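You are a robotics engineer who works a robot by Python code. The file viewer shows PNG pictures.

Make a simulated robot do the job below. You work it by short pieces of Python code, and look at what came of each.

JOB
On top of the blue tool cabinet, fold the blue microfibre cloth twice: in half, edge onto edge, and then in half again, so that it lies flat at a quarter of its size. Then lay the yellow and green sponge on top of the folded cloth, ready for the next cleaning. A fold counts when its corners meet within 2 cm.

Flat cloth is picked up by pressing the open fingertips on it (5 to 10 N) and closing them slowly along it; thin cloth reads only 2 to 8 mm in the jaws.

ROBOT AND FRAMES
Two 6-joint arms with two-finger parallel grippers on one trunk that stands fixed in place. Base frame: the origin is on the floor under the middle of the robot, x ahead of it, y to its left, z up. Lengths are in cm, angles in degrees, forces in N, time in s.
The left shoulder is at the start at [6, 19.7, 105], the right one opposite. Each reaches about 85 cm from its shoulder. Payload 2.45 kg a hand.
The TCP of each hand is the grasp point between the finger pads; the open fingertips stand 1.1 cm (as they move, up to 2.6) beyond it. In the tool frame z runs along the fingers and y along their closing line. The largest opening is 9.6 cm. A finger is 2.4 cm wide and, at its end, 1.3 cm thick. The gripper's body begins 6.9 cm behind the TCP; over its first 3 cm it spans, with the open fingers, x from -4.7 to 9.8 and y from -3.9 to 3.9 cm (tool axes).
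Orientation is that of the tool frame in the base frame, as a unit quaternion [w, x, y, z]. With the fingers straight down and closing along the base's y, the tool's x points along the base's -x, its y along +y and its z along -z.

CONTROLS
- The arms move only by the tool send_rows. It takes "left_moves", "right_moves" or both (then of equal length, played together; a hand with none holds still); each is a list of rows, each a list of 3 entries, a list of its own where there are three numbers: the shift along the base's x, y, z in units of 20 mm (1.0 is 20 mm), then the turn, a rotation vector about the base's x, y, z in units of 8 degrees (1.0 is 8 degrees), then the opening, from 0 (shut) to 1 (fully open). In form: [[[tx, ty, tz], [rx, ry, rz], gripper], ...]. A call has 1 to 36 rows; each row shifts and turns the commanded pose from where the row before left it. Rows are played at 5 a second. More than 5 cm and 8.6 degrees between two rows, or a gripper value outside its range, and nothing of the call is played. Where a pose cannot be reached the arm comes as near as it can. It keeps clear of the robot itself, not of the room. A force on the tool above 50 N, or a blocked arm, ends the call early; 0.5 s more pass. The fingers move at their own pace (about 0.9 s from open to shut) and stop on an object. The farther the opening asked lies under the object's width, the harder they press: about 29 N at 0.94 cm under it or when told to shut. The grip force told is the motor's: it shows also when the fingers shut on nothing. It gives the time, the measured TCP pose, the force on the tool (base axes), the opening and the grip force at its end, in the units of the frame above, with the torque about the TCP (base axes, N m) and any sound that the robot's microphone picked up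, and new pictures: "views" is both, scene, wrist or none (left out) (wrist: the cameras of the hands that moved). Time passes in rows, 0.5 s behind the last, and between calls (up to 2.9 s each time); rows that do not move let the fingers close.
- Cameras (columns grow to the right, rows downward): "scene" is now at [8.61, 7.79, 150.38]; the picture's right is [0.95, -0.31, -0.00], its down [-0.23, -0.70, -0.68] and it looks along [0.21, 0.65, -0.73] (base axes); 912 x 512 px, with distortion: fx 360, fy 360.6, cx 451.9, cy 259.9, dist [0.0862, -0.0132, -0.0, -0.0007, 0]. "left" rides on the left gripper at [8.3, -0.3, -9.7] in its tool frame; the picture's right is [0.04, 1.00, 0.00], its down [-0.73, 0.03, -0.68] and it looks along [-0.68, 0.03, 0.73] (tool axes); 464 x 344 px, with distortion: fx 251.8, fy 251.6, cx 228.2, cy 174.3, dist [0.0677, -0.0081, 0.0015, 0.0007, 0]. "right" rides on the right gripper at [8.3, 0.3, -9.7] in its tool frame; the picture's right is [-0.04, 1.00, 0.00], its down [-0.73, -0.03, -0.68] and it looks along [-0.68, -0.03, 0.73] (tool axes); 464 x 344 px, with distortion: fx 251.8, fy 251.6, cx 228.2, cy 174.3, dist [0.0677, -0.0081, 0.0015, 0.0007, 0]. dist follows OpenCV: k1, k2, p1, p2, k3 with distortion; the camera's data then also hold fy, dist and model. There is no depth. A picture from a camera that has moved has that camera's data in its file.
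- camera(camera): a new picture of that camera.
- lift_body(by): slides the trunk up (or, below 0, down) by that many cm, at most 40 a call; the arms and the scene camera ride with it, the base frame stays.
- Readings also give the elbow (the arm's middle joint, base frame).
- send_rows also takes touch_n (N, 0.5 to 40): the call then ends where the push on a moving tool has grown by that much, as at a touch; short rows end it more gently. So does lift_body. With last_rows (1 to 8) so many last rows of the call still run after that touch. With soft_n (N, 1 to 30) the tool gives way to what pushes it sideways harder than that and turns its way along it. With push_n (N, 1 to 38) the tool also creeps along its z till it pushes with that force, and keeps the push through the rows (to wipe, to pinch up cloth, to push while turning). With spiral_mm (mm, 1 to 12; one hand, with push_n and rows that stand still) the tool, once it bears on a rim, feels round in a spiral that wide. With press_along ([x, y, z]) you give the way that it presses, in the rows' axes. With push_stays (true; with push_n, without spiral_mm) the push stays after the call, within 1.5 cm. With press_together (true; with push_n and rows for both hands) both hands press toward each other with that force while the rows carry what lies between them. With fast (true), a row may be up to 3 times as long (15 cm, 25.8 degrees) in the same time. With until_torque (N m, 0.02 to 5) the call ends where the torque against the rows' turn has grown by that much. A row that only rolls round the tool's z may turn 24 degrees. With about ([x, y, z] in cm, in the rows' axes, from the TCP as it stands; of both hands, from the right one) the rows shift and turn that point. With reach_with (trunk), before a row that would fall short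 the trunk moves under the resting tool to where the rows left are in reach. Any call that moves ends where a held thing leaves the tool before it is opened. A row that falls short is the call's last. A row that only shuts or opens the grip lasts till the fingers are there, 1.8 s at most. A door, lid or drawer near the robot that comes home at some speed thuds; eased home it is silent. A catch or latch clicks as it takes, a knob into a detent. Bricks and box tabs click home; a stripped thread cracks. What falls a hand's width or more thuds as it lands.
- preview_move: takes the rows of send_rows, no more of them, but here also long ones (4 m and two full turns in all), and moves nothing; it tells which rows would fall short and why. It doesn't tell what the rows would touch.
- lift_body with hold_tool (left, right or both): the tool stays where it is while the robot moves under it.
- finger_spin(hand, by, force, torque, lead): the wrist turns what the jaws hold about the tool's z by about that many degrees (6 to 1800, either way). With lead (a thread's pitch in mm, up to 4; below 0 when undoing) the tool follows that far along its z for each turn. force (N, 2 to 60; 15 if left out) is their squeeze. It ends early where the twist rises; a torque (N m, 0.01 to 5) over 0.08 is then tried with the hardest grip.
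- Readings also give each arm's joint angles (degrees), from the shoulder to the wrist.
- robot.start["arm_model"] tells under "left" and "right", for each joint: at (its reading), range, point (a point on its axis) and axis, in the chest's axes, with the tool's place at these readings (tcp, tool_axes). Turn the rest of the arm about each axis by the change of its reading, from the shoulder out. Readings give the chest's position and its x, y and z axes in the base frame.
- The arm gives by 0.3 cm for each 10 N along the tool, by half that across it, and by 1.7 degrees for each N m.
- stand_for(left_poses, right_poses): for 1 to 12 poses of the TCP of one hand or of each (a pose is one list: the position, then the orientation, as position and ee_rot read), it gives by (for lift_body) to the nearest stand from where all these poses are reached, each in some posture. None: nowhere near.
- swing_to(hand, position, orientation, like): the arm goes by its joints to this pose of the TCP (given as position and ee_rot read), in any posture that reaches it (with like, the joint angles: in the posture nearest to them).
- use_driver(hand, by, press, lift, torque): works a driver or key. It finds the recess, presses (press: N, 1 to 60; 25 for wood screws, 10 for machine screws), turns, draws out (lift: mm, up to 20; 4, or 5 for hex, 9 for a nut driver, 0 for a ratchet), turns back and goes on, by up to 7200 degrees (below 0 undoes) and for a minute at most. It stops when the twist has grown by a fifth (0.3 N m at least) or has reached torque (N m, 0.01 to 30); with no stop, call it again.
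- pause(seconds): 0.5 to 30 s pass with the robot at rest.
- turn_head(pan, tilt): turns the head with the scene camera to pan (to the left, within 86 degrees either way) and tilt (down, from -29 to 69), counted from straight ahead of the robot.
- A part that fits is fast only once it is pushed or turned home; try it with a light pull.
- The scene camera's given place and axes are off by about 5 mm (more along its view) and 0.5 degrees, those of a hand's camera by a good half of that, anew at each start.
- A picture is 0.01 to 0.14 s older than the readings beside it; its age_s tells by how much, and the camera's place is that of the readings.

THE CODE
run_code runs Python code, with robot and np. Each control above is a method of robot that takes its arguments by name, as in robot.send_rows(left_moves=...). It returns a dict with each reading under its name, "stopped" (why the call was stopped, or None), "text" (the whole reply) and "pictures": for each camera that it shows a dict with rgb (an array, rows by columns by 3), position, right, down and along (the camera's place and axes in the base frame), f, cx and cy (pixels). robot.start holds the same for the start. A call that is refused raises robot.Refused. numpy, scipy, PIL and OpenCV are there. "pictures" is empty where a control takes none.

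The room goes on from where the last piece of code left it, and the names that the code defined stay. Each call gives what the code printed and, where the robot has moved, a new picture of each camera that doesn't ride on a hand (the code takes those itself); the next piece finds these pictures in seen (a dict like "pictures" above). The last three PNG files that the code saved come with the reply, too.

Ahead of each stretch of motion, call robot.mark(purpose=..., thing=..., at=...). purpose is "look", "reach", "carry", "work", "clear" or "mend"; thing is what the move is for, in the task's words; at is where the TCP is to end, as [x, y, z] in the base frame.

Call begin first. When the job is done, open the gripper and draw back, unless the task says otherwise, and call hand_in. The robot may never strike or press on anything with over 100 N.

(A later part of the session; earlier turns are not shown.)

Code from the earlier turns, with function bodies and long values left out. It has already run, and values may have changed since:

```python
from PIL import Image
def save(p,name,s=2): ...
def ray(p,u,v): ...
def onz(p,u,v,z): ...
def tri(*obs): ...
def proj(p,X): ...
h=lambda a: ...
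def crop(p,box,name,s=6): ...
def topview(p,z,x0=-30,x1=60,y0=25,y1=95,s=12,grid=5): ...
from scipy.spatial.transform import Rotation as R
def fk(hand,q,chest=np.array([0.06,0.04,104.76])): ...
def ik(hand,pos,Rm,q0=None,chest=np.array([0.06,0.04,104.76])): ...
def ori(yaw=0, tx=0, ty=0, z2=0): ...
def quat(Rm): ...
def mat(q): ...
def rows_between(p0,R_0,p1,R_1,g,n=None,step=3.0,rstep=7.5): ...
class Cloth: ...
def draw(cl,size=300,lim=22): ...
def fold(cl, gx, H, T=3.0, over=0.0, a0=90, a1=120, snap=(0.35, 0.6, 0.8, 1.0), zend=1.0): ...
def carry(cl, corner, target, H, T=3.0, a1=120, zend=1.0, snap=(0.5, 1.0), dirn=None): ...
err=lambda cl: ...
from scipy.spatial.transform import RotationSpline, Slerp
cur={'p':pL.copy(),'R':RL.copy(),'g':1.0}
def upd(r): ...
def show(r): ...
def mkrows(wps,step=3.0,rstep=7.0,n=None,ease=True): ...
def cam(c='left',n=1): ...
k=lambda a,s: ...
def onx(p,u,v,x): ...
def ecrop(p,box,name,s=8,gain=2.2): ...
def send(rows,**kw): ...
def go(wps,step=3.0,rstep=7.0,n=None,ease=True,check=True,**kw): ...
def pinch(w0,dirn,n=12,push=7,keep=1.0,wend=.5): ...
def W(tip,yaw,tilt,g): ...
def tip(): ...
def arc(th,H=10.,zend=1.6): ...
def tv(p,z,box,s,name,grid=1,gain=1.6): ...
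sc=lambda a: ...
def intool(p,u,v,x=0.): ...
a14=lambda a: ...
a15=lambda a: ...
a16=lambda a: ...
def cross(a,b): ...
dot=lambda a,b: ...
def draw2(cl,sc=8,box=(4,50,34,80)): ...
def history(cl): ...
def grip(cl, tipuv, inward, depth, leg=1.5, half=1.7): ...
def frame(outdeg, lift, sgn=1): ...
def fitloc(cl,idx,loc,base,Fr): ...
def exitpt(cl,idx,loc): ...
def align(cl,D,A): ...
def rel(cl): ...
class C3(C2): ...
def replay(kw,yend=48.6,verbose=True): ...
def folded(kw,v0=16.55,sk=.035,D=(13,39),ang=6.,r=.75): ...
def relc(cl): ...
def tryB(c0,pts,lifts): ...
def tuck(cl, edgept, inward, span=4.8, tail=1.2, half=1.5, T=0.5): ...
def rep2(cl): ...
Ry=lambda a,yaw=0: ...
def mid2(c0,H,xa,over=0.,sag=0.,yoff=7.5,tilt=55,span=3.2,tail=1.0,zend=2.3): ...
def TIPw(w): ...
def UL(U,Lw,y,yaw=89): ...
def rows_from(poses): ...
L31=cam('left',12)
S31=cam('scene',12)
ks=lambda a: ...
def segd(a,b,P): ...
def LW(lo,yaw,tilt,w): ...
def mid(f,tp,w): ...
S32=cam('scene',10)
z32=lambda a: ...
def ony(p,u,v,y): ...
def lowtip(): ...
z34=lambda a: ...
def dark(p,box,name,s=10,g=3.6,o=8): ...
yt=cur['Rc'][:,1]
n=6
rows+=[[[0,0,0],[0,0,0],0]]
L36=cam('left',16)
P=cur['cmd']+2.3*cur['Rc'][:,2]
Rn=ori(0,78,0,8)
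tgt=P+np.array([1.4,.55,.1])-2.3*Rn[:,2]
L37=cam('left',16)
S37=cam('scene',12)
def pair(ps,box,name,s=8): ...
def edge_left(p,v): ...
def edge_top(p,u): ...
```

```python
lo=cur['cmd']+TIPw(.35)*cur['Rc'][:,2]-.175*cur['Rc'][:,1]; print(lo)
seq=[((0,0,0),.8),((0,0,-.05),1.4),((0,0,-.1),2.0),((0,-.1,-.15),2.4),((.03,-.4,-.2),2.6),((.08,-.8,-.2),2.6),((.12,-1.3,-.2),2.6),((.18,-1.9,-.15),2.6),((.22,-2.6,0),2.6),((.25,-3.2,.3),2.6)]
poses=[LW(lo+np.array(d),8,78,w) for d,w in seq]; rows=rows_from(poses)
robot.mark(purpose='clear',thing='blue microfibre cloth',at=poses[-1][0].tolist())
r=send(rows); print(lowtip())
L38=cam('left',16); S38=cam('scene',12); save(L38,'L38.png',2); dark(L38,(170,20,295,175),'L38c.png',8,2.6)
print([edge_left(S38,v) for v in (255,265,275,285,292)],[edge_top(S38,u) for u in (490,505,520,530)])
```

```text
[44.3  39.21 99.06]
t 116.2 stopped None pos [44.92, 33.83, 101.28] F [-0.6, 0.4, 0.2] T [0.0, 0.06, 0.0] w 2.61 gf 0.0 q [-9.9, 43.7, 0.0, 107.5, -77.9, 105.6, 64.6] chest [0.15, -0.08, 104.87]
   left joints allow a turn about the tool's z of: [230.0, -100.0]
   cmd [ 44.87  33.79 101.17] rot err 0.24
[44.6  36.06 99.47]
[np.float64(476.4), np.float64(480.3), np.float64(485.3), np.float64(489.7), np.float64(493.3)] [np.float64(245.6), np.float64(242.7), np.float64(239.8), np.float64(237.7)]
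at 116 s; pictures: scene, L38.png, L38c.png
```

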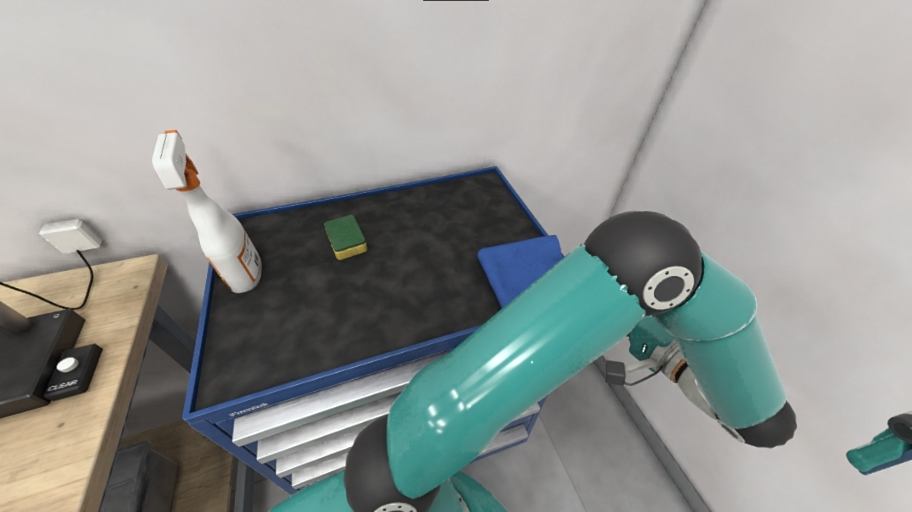

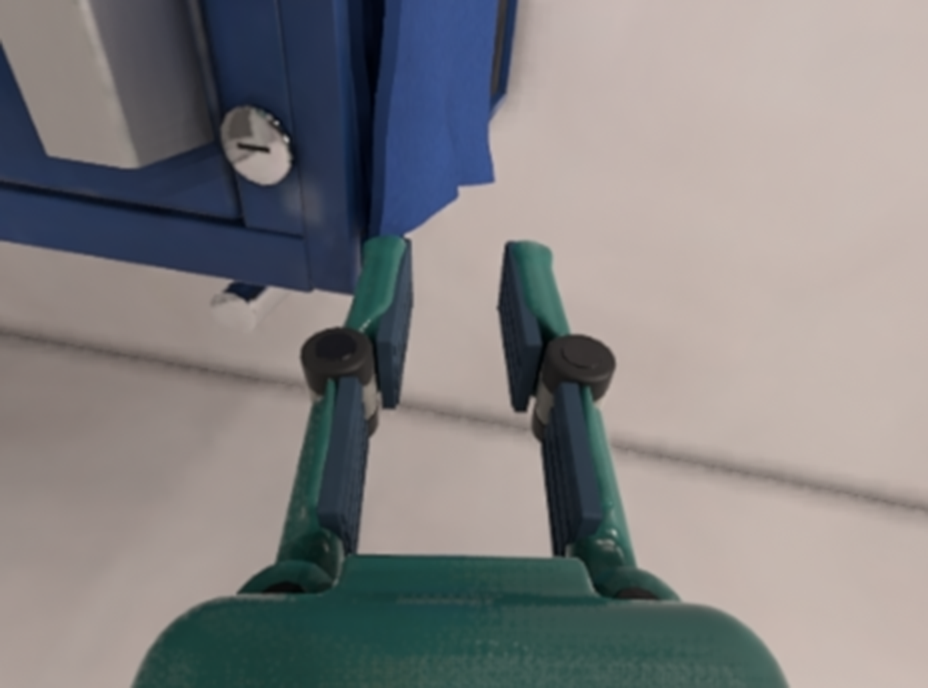

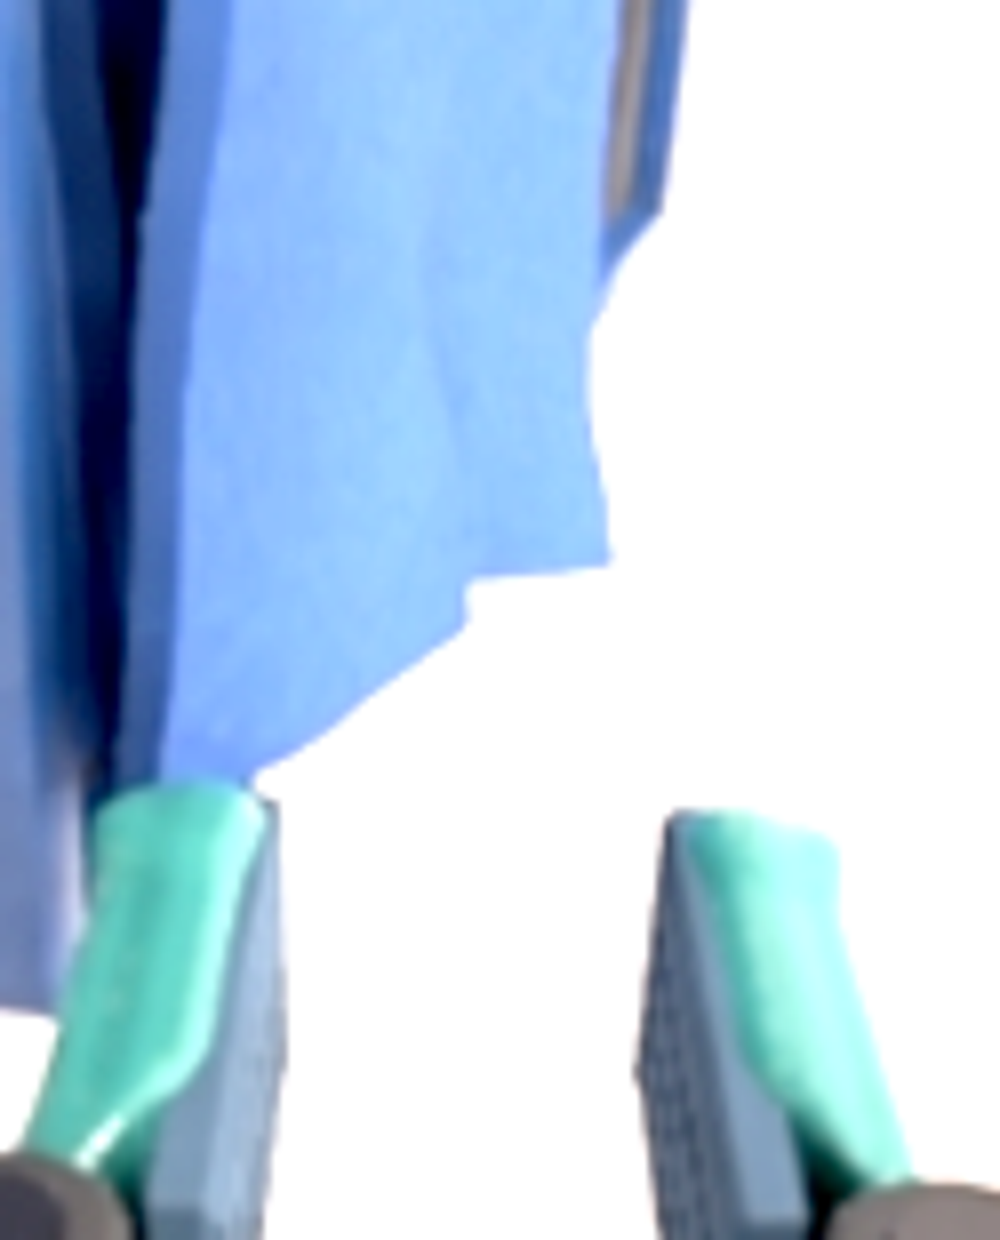

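```python
Rend=ori(0,0,0,90); end=(np.array([38.6,43.0,104.5]),Rend,8.2/9.6)
sl=Slerp([0,1],R.from_matrix(np.array([cur['Rc'],Rend])))
wps=[mid(.22,(44.3,36.2,103.2),3.6),mid(.55,(42.3,38.6,104.6),5.6),end]
cur['p']=cur['cmd'].copy(); cur['R']=cur['Rc']
rows=mkrows(wps,3.0,7.8)
def trace(rows):
    p=cur['cmd'].copy(); Rm=cur['Rc']
    for r_ in rows:
        p=p+2*np.array(r_[0]); Rm=R.from_rotvec(np.array(r_[1])*8,degrees=True).as_matrix()@Rm; w=r_[2]*9.6
        pts=np.array([p+Rm@np.array([x,s*(w/2+t),TIPw(w)-b]) for x in(-1.2,1.2) for s in(-1,1) for t,b in((0,0),(1.3,.3),(2.6,4.5))])
        i=pts[:,2].argmin(); print(p.round(1),round(w,1),'low',pts[i].round(1),round(np.linalg.norm(r_[1])*8,1))
trace(rows); print(robot.preview_move(left_moves=rows)['text'])
```

```text
[ 44.9  33.8 101.9] 2.8 low [44.4 30.8 98.4] 4.2
[ 45.   33.8 102.5] 3.0 low [43.8 34.9 99.1] 4.5
[ 45.   33.9 103.2] 3.2 low [43.9 34.7 99.6] 4.9
[ 45.   34.  103.9] 3.4 low [ 44.1  34.5 100.1] 5.4
[ 45.   34.1 104.4] 3.7 low [ 44.4  34.3 100.5] 6.0
[ 44.9  34.5 105. ] 4.0 low [ 44.6  34.3 100.9] 6.6
[ 44.5  35.1 105.5] 4.4 low [ 44.7  34.5 101.3] 7.2
[ 44.   35.9 106. ] 4.9 low [ 44.7  35.  101.7] 7.6
[ 43.4  36.9 106.3] 5.3 low [ 44.7  35.6 102.1] 7.8
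[ 42.9  37.7 106.4] 5.7 low [ 44.8  36.2 102.3] 7.8
[ 42.3  38.5 106.3] 6.1 low [ 44.9  36.8 102.5] 7.6
[ 41.7  39.3 106.2] 6.5 low [ 44.9  37.5 102.7] 7.2
[ 41.1  40.  106. ] 6.9 low [ 44.8  38.2 102.9] 6.6
[ 40.6  40.7 105.8] 7.2 low [ 43.4  39.2 103. ] 6.0
[ 40.   41.3 105.5] 7.5 low [ 43.3  39.9 103. ] 5.4
[ 39.5  41.9 105.2] 7.7 low [ 43.1  40.5 103. ] 4.9
[ 39.1  42.5 104.9] 8.0 low [ 42.9  41.2 103. ] 4.5
[ 38.6  43.  104.5] 8.2 low [ 42.7  44.2 102.9] 4.2
every row is in reach
at 116 s; pictures: scene
```

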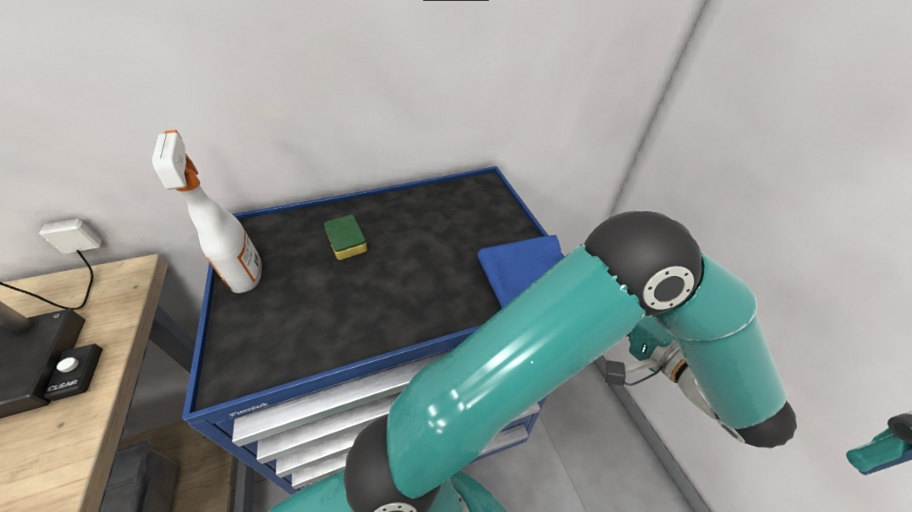

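```python
Rend=ori(0,27,0,78); end=(np.array([46.0,39.8,105.0]),Rend,8.2/9.6)
sl=Slerp([0,1],R.from_matrix(np.array([cur['Rc'],Rend])))
wps=[mid(.3,(44.6,36.2,102.8),4.2),mid(.65,(44.9,37.9,103.7),6.2),end]
cur['p']=cur['cmd'].copy(); cur['R']=cur['Rc']
rows=mkrows(wps,3.0,7.8); trace(rows)
t=robot.preview_move(left_moves=rows)['text']; print(t)
if 'every row is in reach' in t:
    robot.mark(purpose='clear',thing='blue microfibre cloth',at=end[0].tolist())
    r=send(rows)
    L39=cam('left',16); S39=cam('scene',12); save(L39,'L39.png',2); ecrop(L39,(130,20,300,190),'L39z.png',6)
```

```text
[ 45.   33.8 101.7] 2.9 low [44.4 30.8 98.2] 4.0
[ 45.1  33.8 102.2] 3.1 low [44.9 30.6 98.8] 4.3
[ 45.2  33.9 102.8] 3.4 low [44.  34.7 99.1] 4.8
[ 45.4  34.  103.4] 3.8 low [44.3 34.5 99.5] 5.5
[ 45.5  34.2 103.8] 4.2 low [44.7 34.2 99.8] 6.2
[ 45.7  34.5 104.3] 4.6 low [ 45.1  34.1 100. ] 6.8
[ 45.8  35.1 104.7] 5.1 low [ 45.7  34.3 100.3] 7.2
[ 45.9  35.9 105. ] 5.6 low [ 46.3  34.7 100.5] 7.3
[ 46.   36.7 105.2] 6.1 low [ 47.   35.2 100.7] 7.2
[ 46.   37.3 105.2] 6.5 low [ 47.6  35.5 100.8] 6.8
[ 46.   37.9 105.2] 6.9 low [ 48.1  36.  100.9] 6.2
[ 46.   38.5 105.2] 7.3 low [ 48.6  36.4 101. ] 5.5
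[ 46.   38.9 105.1] 7.6 low [ 49.1  36.9 101.1] 4.8
[ 46.   39.4 105.1] 7.9 low [ 49.5  37.3 101.3] 4.3
[ 46.   39.8 105. ] 8.2 low [ 50.4  40.1 101.4] 4.0
every row is in reach
t 120.3 stopped None pos [46.14, 39.71, 105.04] F [0.5, -0.2, -1.0] T [0.02, -0.01, -0.04] w 8.18 gf 0.1 q [11.3, 35.3, 0.0, 62.5, -29.2, 104.5, 70.1] chest [0.15, -0.08, 104.87]
   left joints allow a turn about the tool's z of: [240.0, -100.0]
   cmd [ 46.   39.8 105. ] rot err 0.49
at 120 s; pictures: scene, L39.png, L39z.png
```

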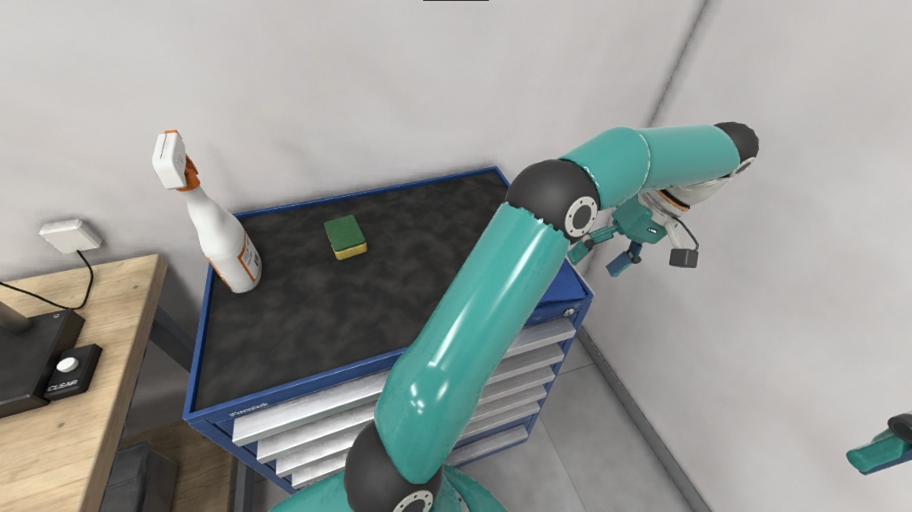

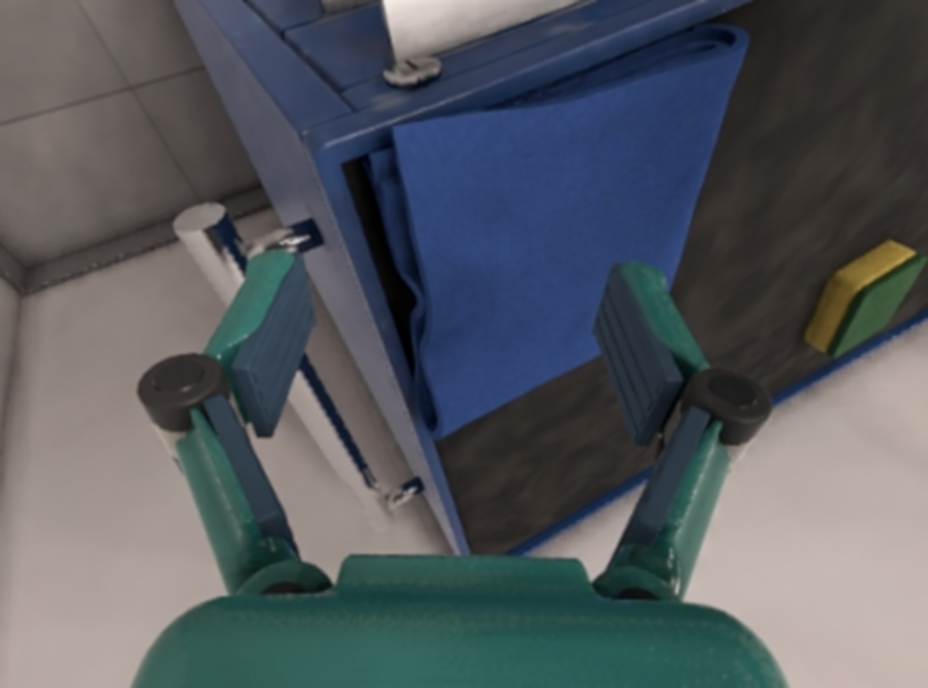

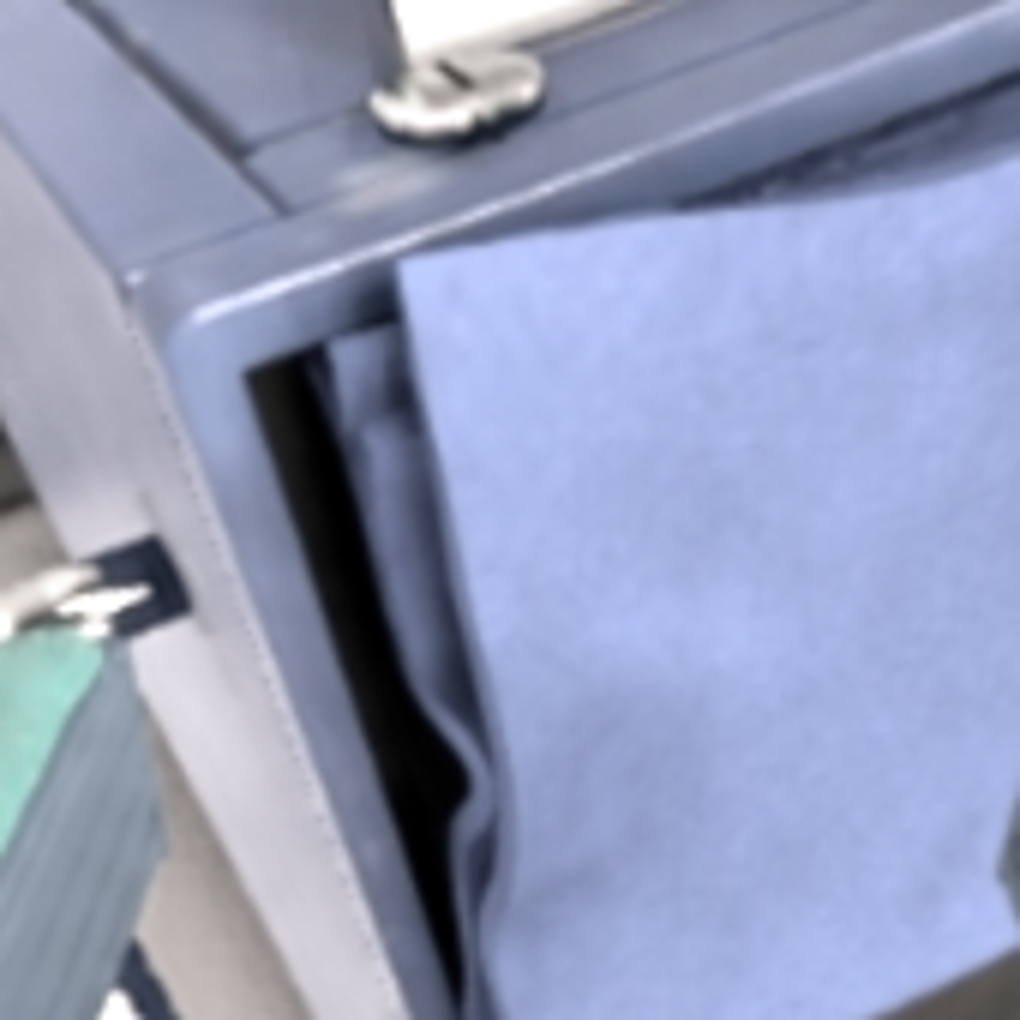

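```python
L39=cam('left',30)
z39=lambda a:(130+(a[0]+.5)/6-.5,20+(a[1]+.5)/6-.5)
print('lip',onz(L39,*z39((243,376)),97.1))
for nm,a,zs in [('D',(398,262),(97.6,98,98.3)),('B',(328,342),(96.8,97.2,97.5)),('C',(365,425),(97.2,97.6,98)),('A',(305,352),(96.3,))]:
    print(nm,[onz(L39,*z39(a),z) for z in zs])
dark(L39,(165,55,225,135),'L39c.png',13,2.4); dark(L39,(185,130,245,230),'L39q.png',11,2.4)
ecrop(L39,(290,0,385,60),'L39f.png',11)
```

```text
lip [46.3  38.82 97.1 ]
D [array([44.39, 38.01, 97.6 ]), array([44.52, 37.83, 98.  ]), array([44.61, 37.7 , 98.3 ])]
B [array([45.19, 38.93, 96.8 ]), array([45.29, 38.74, 97.2 ]), array([45.36, 38.6 , 97.5 ])]
C [array([45.13, 39.81, 97.2 ]), array([45.23, 39.6 , 97.6 ]), array([45.33, 39.38, 98.  ])]
A [array([45.37, 39.19, 96.3 ])]
at 120 s; pictures: L39c.png, L39q.png, L39f.png
```

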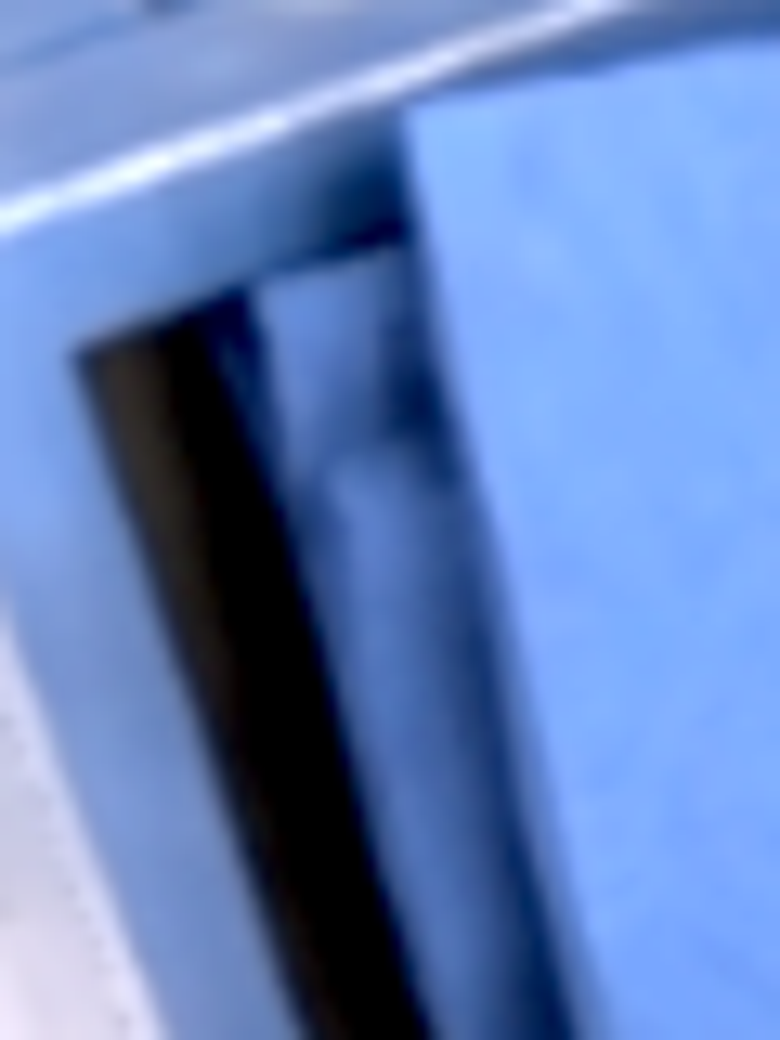

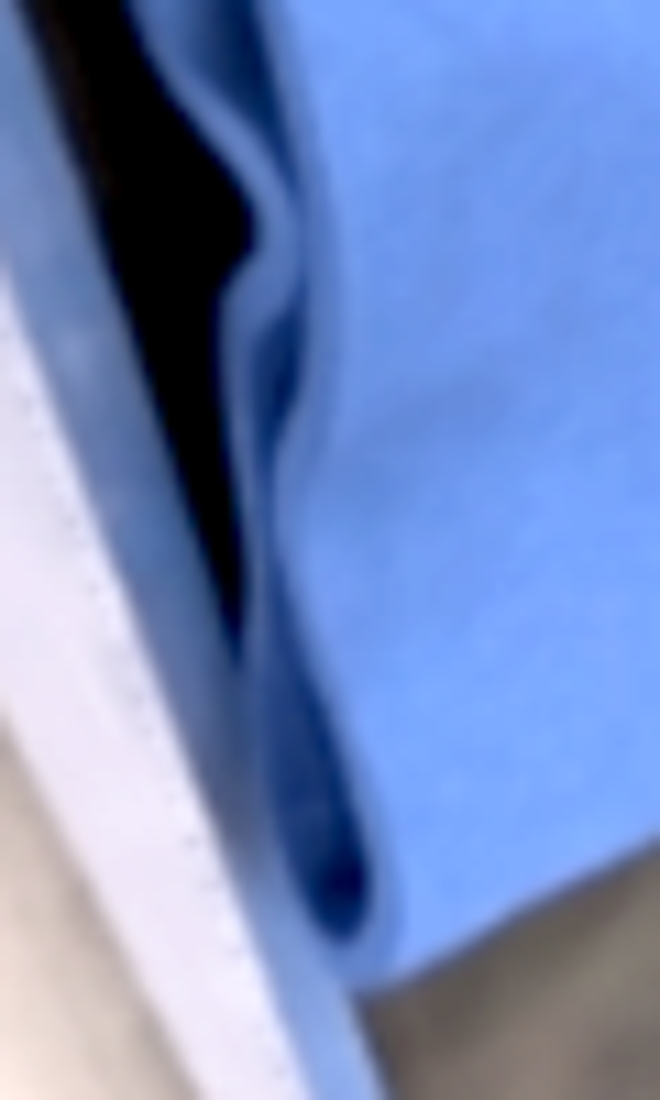

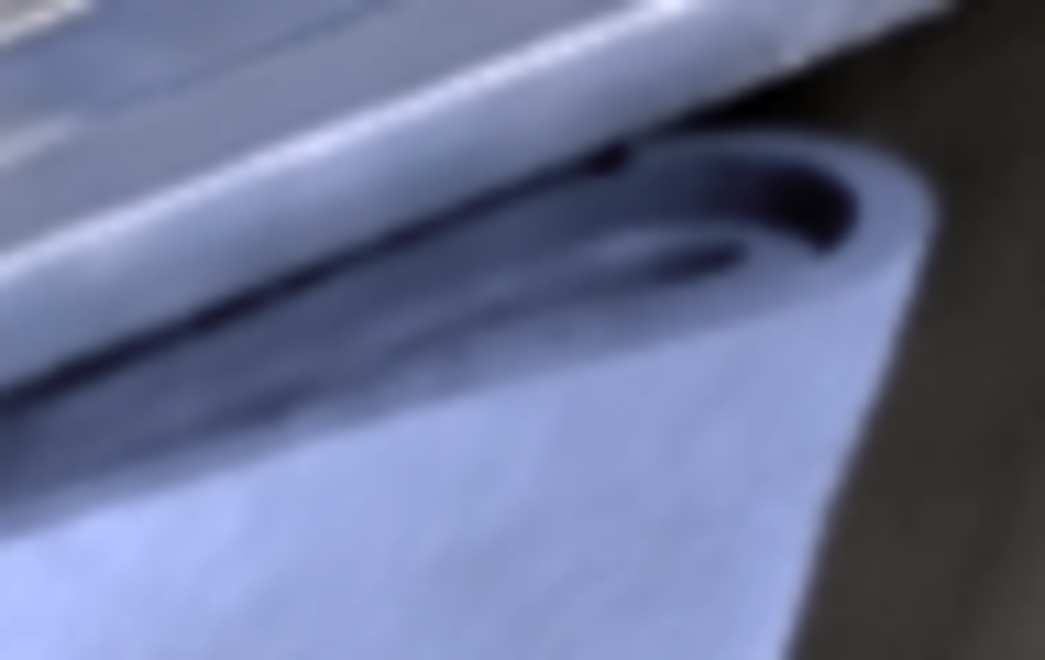

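```python
def onx(p,u,v,x):
    o,d=ray(p,u,v); return o+(x-o[0])/d[0]*d
print('side handle mount',onx(L39,*k((312,235),2),47.3))
Rp=ori(0,0,0,88); w=8.2
nose=np.array([43.85,37.65,99.7]); tgt=nose-Rp[:,1]*(w/2+.5)-TIPw(w)*Rp[:,2]; print(Rp.round(2),tgt)
cur['p']=cur['cmd'].copy(); cur['R']=cur['Rc']
rows=mkrows([(tgt,Rp,w/9.6)],1.2,6); trace(rows)
t=robot.preview_move(left_moves=rows)['text']; print(t)
if 'every row is in reach' in t and tgt[0]>47:
    robot.mark(purpose='reach',thing='top corner of the blue microfibre cloth',at=tgt.tolist())
    r=send(rows)
    L40=cam('left',20); S40=cam('scene',12); save(L40,'L40.png',2); dark(L40,(235,85,345,195),'L40c.png',9,2.4)
```

```text
side handle mount [47.3  47.5  85.99]
[[-0.03 -1.    0.  ]
 [-1.    0.03  0.  ]
 [ 0.    0.   -1.  ]] [ 48.45  37.49 101.32]
[ 46.3  39.6 104.6] 8.2 low [ 50.3  37.6 101.2] 3.0
[ 46.6  39.2 104.1] 8.2 low [ 50.9  37.3 101. ] 3.8
[ 47.   38.9 103.5] 8.2 low [ 51.6  37.  100.7] 4.9
[ 47.4  38.4 102.8] 8.2 low [ 51.   36.9 100.4] 5.3
[ 47.9  38.  102.2] 8.2 low [ 51.7  36.6 100.1] 4.9
[ 48.2  37.7 101.7] 8.2 low [52.1 36.3 99.9] 3.8
[ 48.4  37.5 101.3] 8.2 low [52.6 38.5 99.7] 3.0
every row is in reach
t 122.2 stopped None pos [48.43, 37.49, 101.32] F [-0.2, -0.5, 0.7] T [0.03, -0.01, 0.01] w 8.18 gf 0.0 q [13.7, 21.4, 0.0, 88.2, -21.0, 67.0, 82.4] chest [0.15, -0.07, 104.87]
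   left joints allow a turn about the tool's z of: [250.0, -90.0]
   cmd [ 48.45  37.49 101.32] rot err 0.41
at 122 s; pictures: scene, L40.png, L40c.png
```

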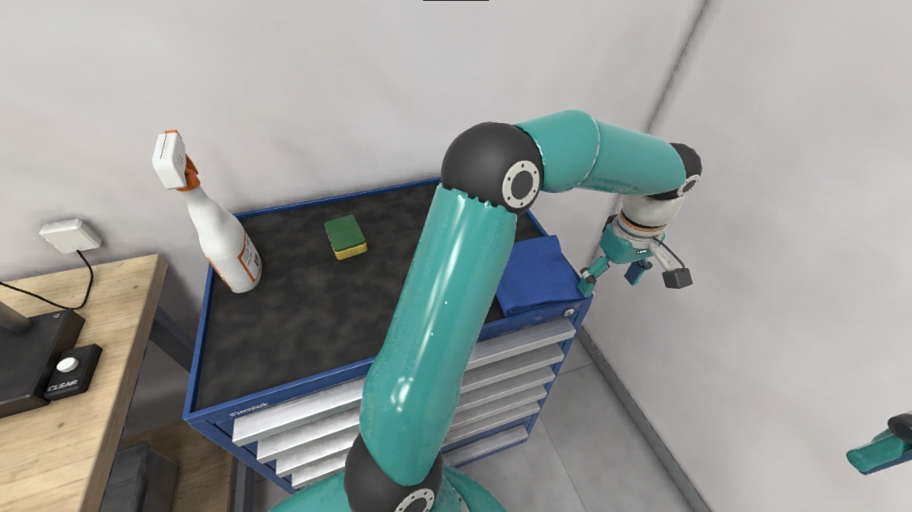

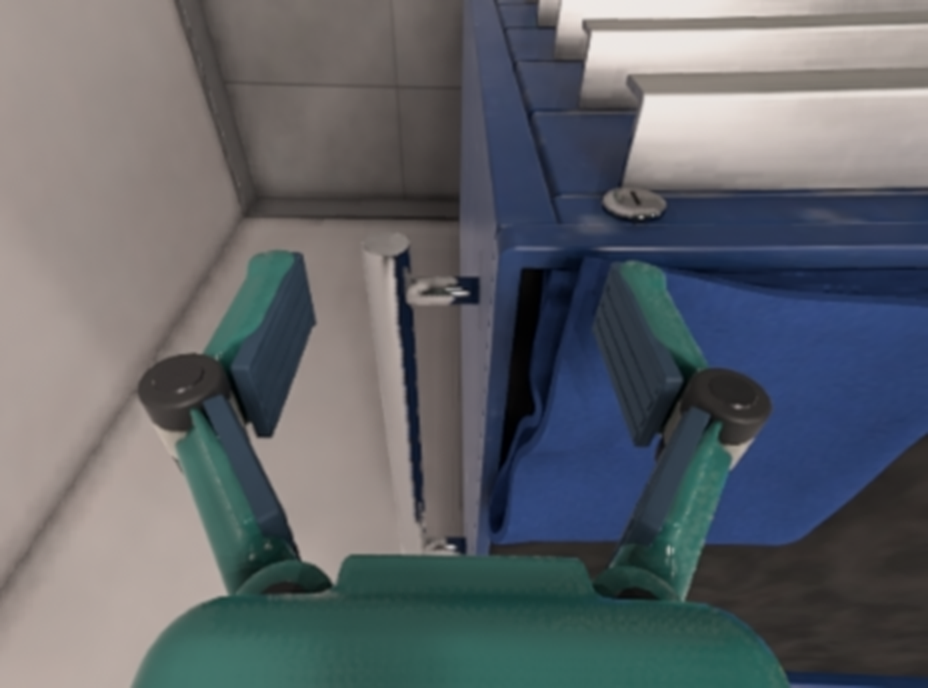

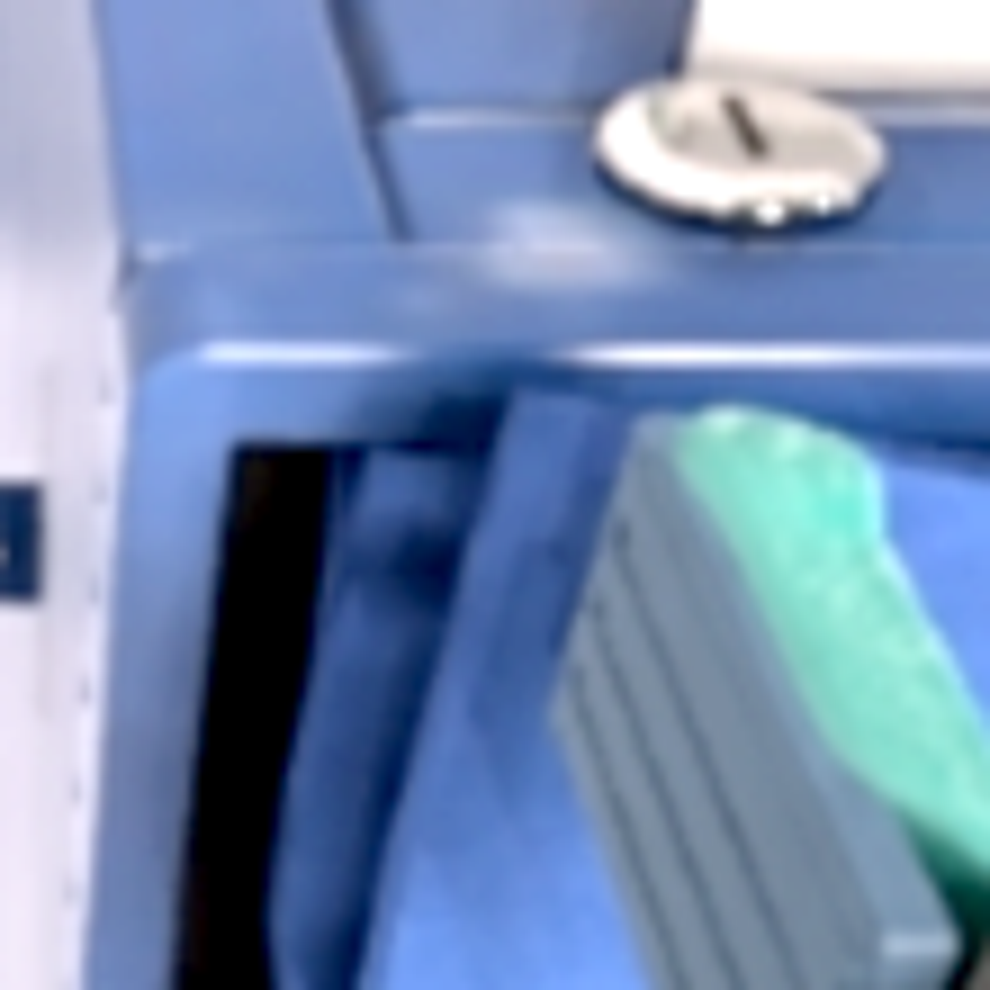

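```python
z40=lambda a:(235+(a[0]+.5)/9-.5,85+(a[1]+.5)/9-.5)
print('lip',onz(L40,*z40((233,445)),97.1),'outer',onz(L40,*z40((400,355)),97.05))
for nm,a,zs in [('D',(515,392),(97.6,98,98.3)),('B',(372,455),(96.8,97.2,97.5)),('C',(350,595),(97.2,97.6,98)),('A',(330,460),(96.3,))]:
    print(nm,[onz(L40,*z40(a),z) for z in zs])
for nm,a,b in [('lip',(233,445),(243,376)),('D',(515,392),(398,262)),('B',(372,455),(328,342)),('C',(350,595),(365,425))]:
    print(nm,tri((L40,*z40(a)),(L39,*z39(b))))
print('pad near',intool(L40,*z40((640,418)),1.0),'pad far',intool(L40,*z40((555,715)),-1.0),'nose',intool(L40,*z40((735,405)),1.0),'back',intool(L40,*z40((872,455)),1.0))
ecrop(S40,(540,255,620,325),'S40z.png',12)
```

```text
lip [46.22 38.57 97.1 ] outer [45.1  37.84 97.05]
D [array([44.4, 37.8, 97.6]), array([44.52, 37.55, 98.  ]), array([44.61, 37.36, 98.3 ])]
B [array([45.12, 38.85, 96.8 ]), array([45.22, 38.58, 97.2 ]), array([45.29, 38.38, 97.5 ])]
C [array([45.21, 39.85, 97.2 ]), array([45.3 , 39.55, 97.6 ]), array([45.39, 39.25, 98.  ])]
A [array([45.32, 39.23, 96.3 ])]
lip (array([46.01, 39.53, 95.63]), [np.float64(0.029107770026939307), np.float64(0.029107770026946467)])
D (array([44.05, 38.52, 96.45]), [np.float64(0.005345249964097213), np.float64(0.0053452499641038305)])
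B (array([45.03, 39.2 , 96.26]), [np.float64(0.03013589753150477), np.float64(0.030135897531499183)])
C (array([45.23, 39.67, 97.46]), [np.float64(0.034497567900373484), np.float64(0.03449756790039037)])
pad near (array([1.  , 4.1 , 1.54]), array([44.3 , 36.6 , 99.78])) pad far (array([-1.  ,  3.99,  1.22]), array([ 44.47,  38.6 , 100.1 ])) nose (array([1.  , 4.69, 1.7 ]), array([43.71, 36.62, 99.62])) back (array([1.  , 5.34, 1.21]), array([ 43.06,  36.64, 100.11]))
at 122 s; pictures: S40z.png
```

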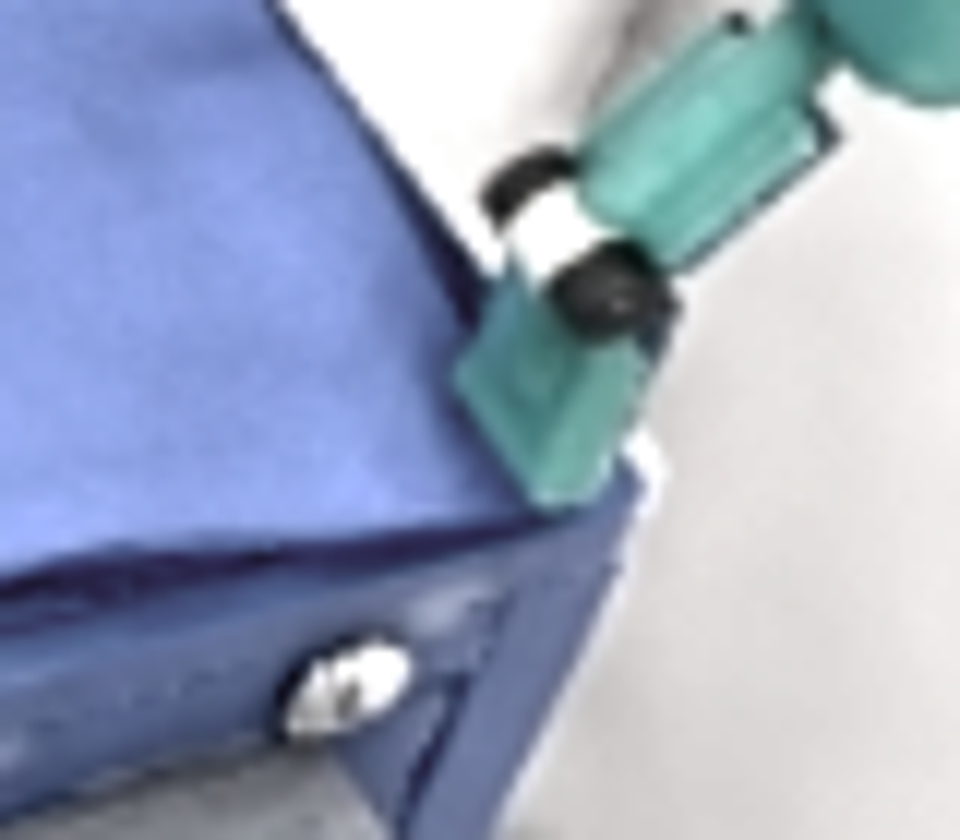

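```python
g=8.2/9.6
d=[(.06,.1,-.6),(.04,.08,-.6),(0,0,-.45),(0,0,-.3),(0,0,-.25),(0,0,-.2),(0,0,-.2),(0,0,-.2)]
robot.mark(purpose='reach',thing='top corner of the blue microfibre cloth',at=[48.55,37.67,99.05])
r=send([[(np.array(x)/2).tolist(),[0,0,0],g] for x in d],touch_n=3)
print('nose z',r['left_position'][2]-TIPw(8.2))
L41=cam('left',12); dark(L41,(235,85,345,195),'L41c.png',9,2.4)
```

```text
t 124.4 stopped stopped in row 8 (left hand): the force on the tool changed by as much as was asked; the commanded pose now lies on the row's line, as far along as the tool got pos [48.44, 37.67, 98.88] F [-1.0, 0.4, 2.3] T [0.04, 0.13, -0.01] w 8.2 gf 0.8 q [14.8, 23.1, 0.0, 90.0, -21.7, 63.6, 82.7] chest [0.12, -0.09, 104.87]
   left joints allow a turn about the tool's z of: [250.0, -90.0]
   stopped in row 8 (left hand): the force on the tool changed by as much as was asked; the commanded pose now lies on the row's line, as far along as the tool got
   cmd [48.53 37.65 98.88] rot err 0.47
nose z 97.26296060969442
at 124 s; pictures: scene, L41c.png
```

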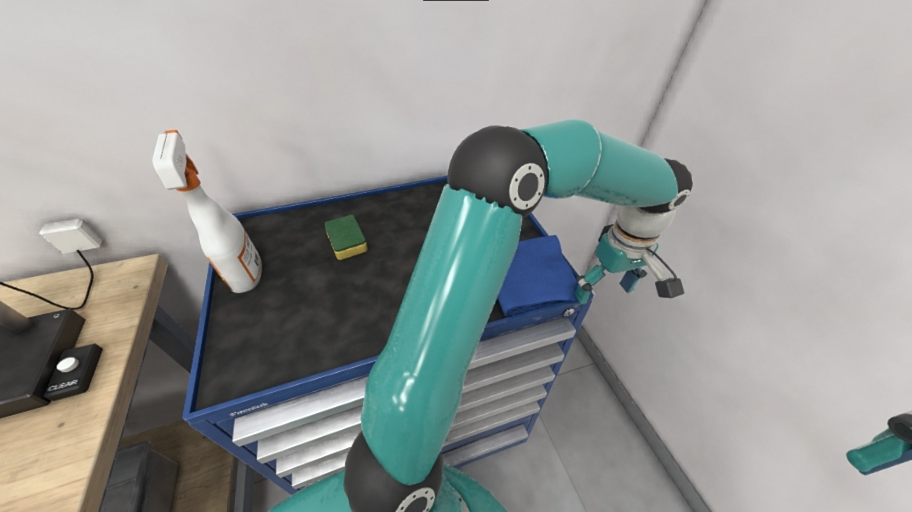

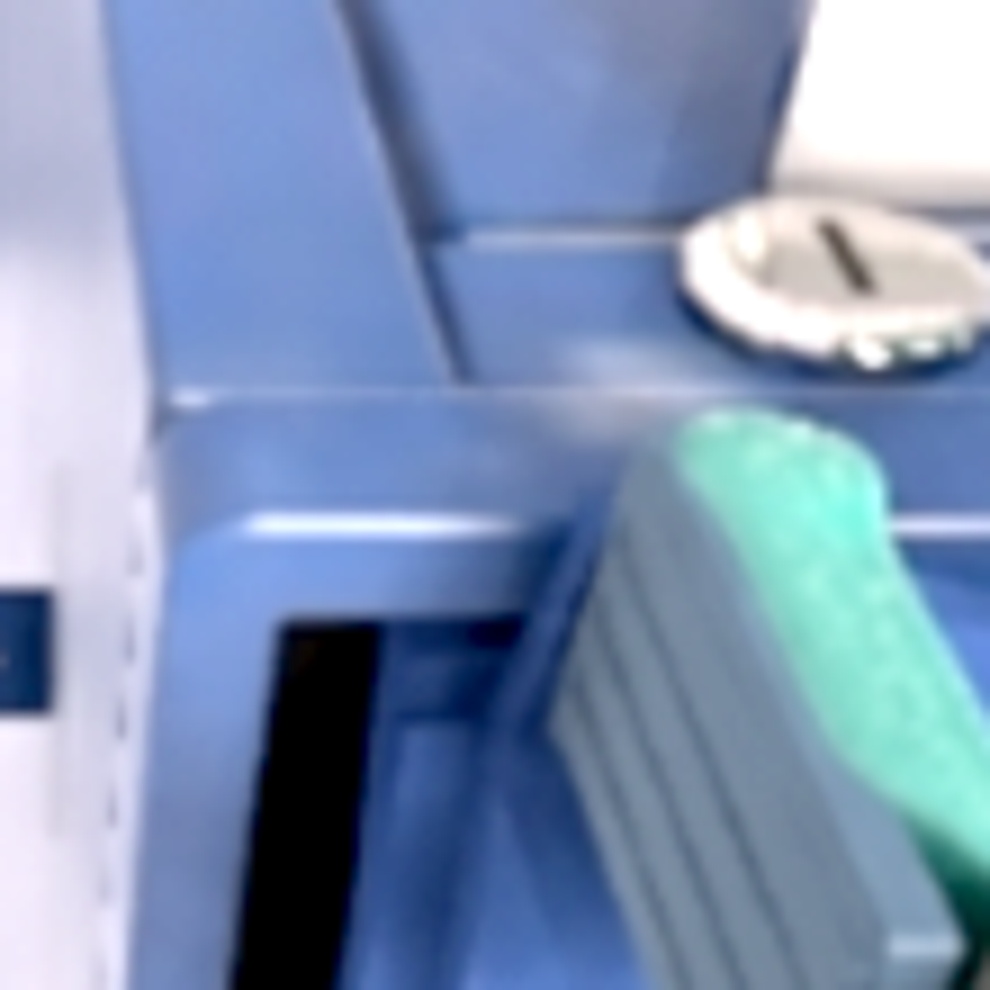

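```python
d=[(0,0,0),(.2,.03,0),(.3,.06,0),(.3,.07,0),(.3,.08,0),(.3,.08,0),(.2,.05,0)]
robot.mark(purpose='work',thing='blue microfibre cloth: draw the top corner onto the others',at=[50.1,38.05,98.85])
r=send([[(np.array(x)/2).tolist(),[0,0,0],g] for x in d],push_n=4)
L42=cam('left',16); S42=cam('scene',12); dark(L42,(235,85,375,225),'L42c.png',7,2.4); save(L42,'L42.png',2)
for p in (S40,S42): print([edge_left(p,v) for v in (292,300,306)],[edge_top(p,u) for u in (520,530,545)])
pair([S40,S42],(490,228,600,325),'S42c.png',6)
```

```text
t 126.2 stopped None pos [50.03, 37.85, 98.85] F [-0.9, 0.5, 3.3] T [0.0, 0.15, 0.03] w 8.2 gf 1.7 q [14.7, 25.9, 0.0, 85.5, -21.4, 65.4, 82.1] chest [0.12, -0.09, 104.87]
   left joints allow a turn about the tool's z of: [250.0, -90.0]
   cmd [50.13 38.02 98.75] rot err 0.62
code78:6: RuntimeWarning: divide by zero encountered in scalar divide
  a=p['rgb'][v].astype(float); b=a[:,2]-a[:,0]; u=np.arange(465,520); t=(b[u]>25); i=u[np.argmax(t)]; return round(i-1+(25-b[i-1])/(b[i]-b[i-1]),1)
[np.float64(491.5), np.float64(513.0), np.float64(-inf)] [np.float64(239.9), np.float64(237.8), np.float64(230.9)]
[np.float64(-inf), np.float64(406.0), np.float64(-inf)] [np.float64(270.0), np.float64(240.0), np.float64(230.9)]
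at 126 s; pictures: scene, L42c.png, L42.png, S42c.png
```

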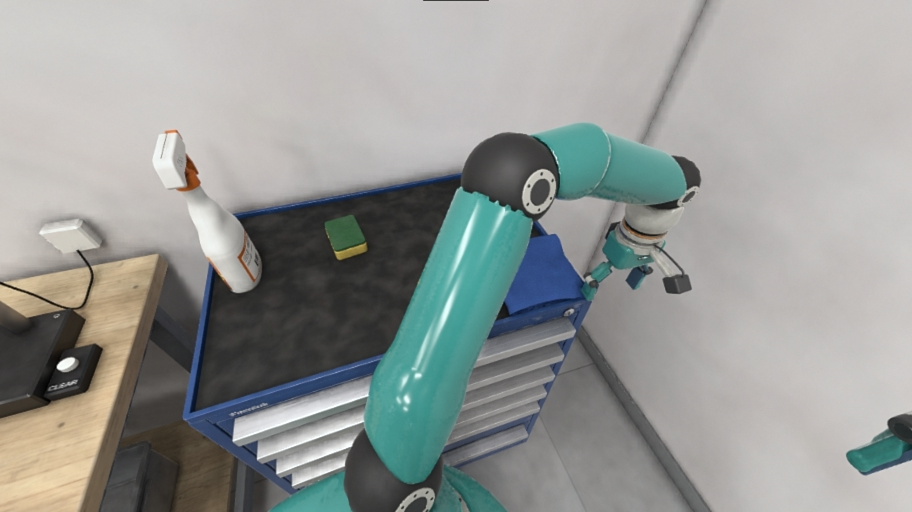

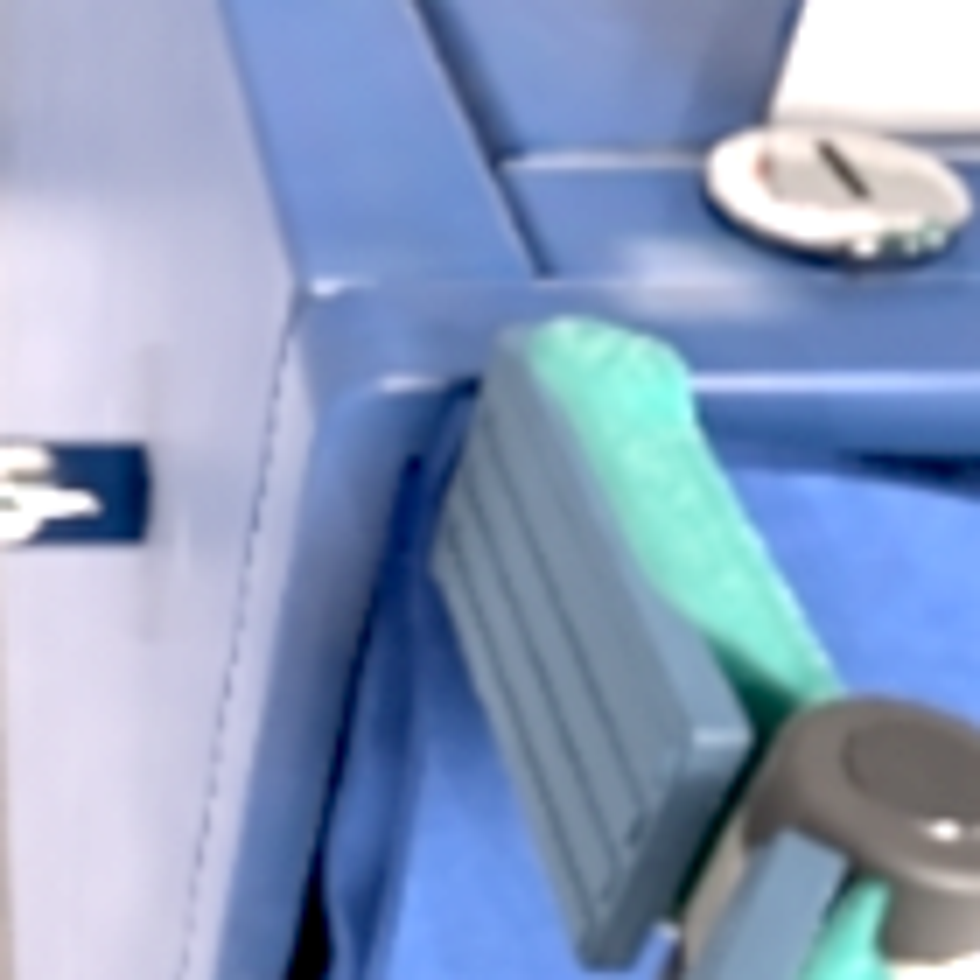

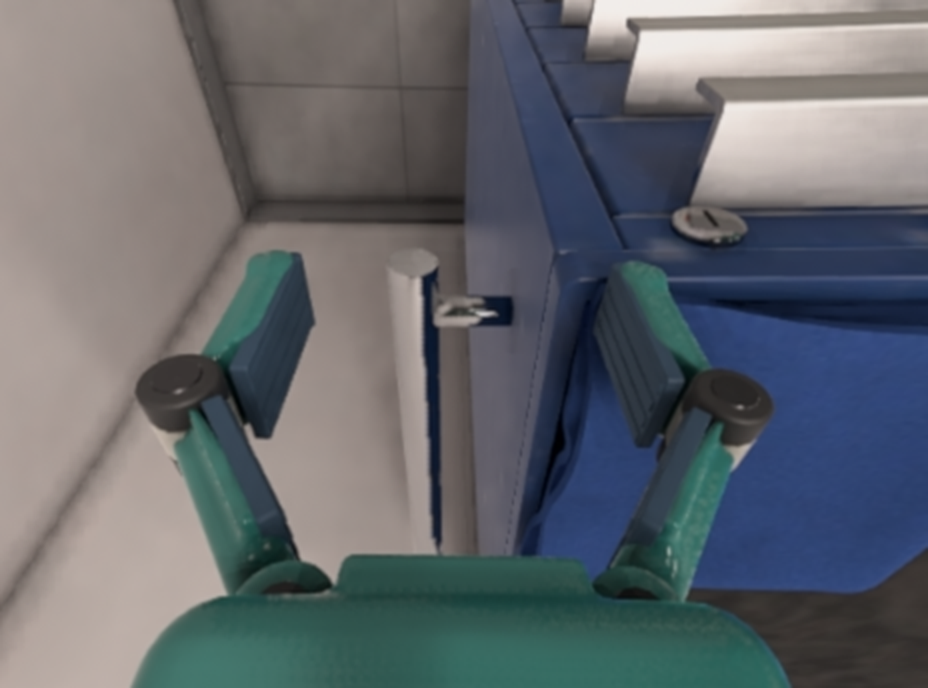

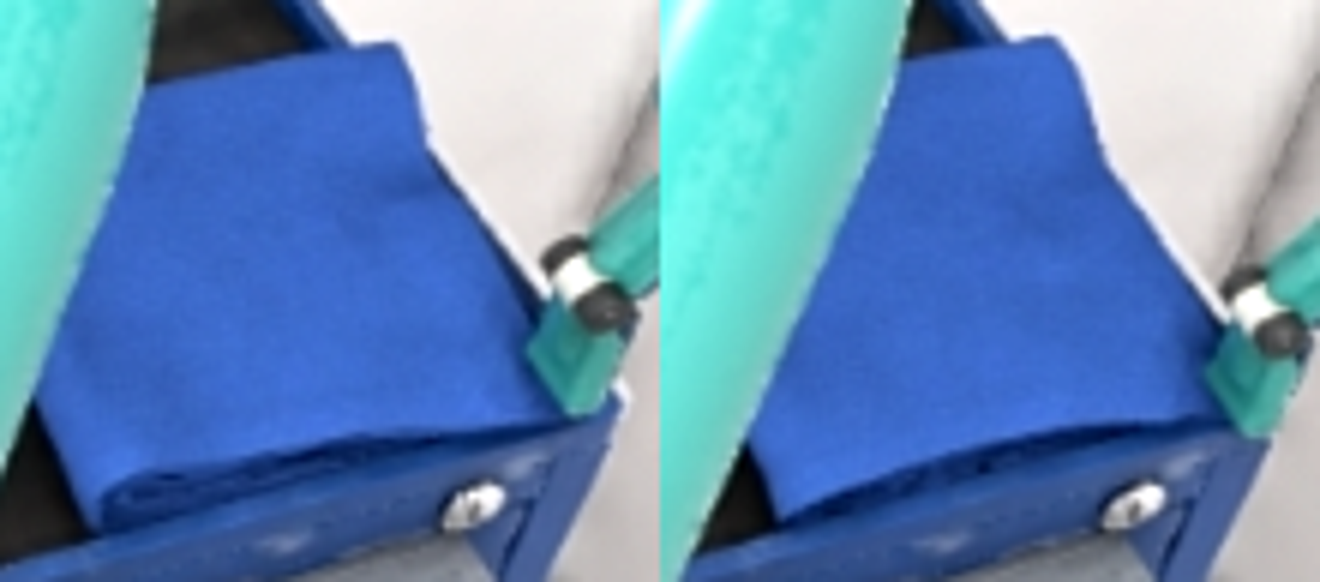

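```python
tv(L40,97.5,(34,49,36,50),50,'a.png',gain=2.4); tv(L42,97.5,(34,49,36,50),50,'b.png',gain=2.4)
Image.fromarray(np.concatenate([np.array(Image.open(n)) for n in('a.png','b.png')],1)).save('ab.png')
dark(L42,(250,135,330,285),'L42q.png',8,2.6)
S42=cam('scene',24); dark(S42,(495,280,595,325),'S42n.png',13,2.2)
```

```text
at 126 s; pictures: ab.png, L42q.png, S42n.png
```

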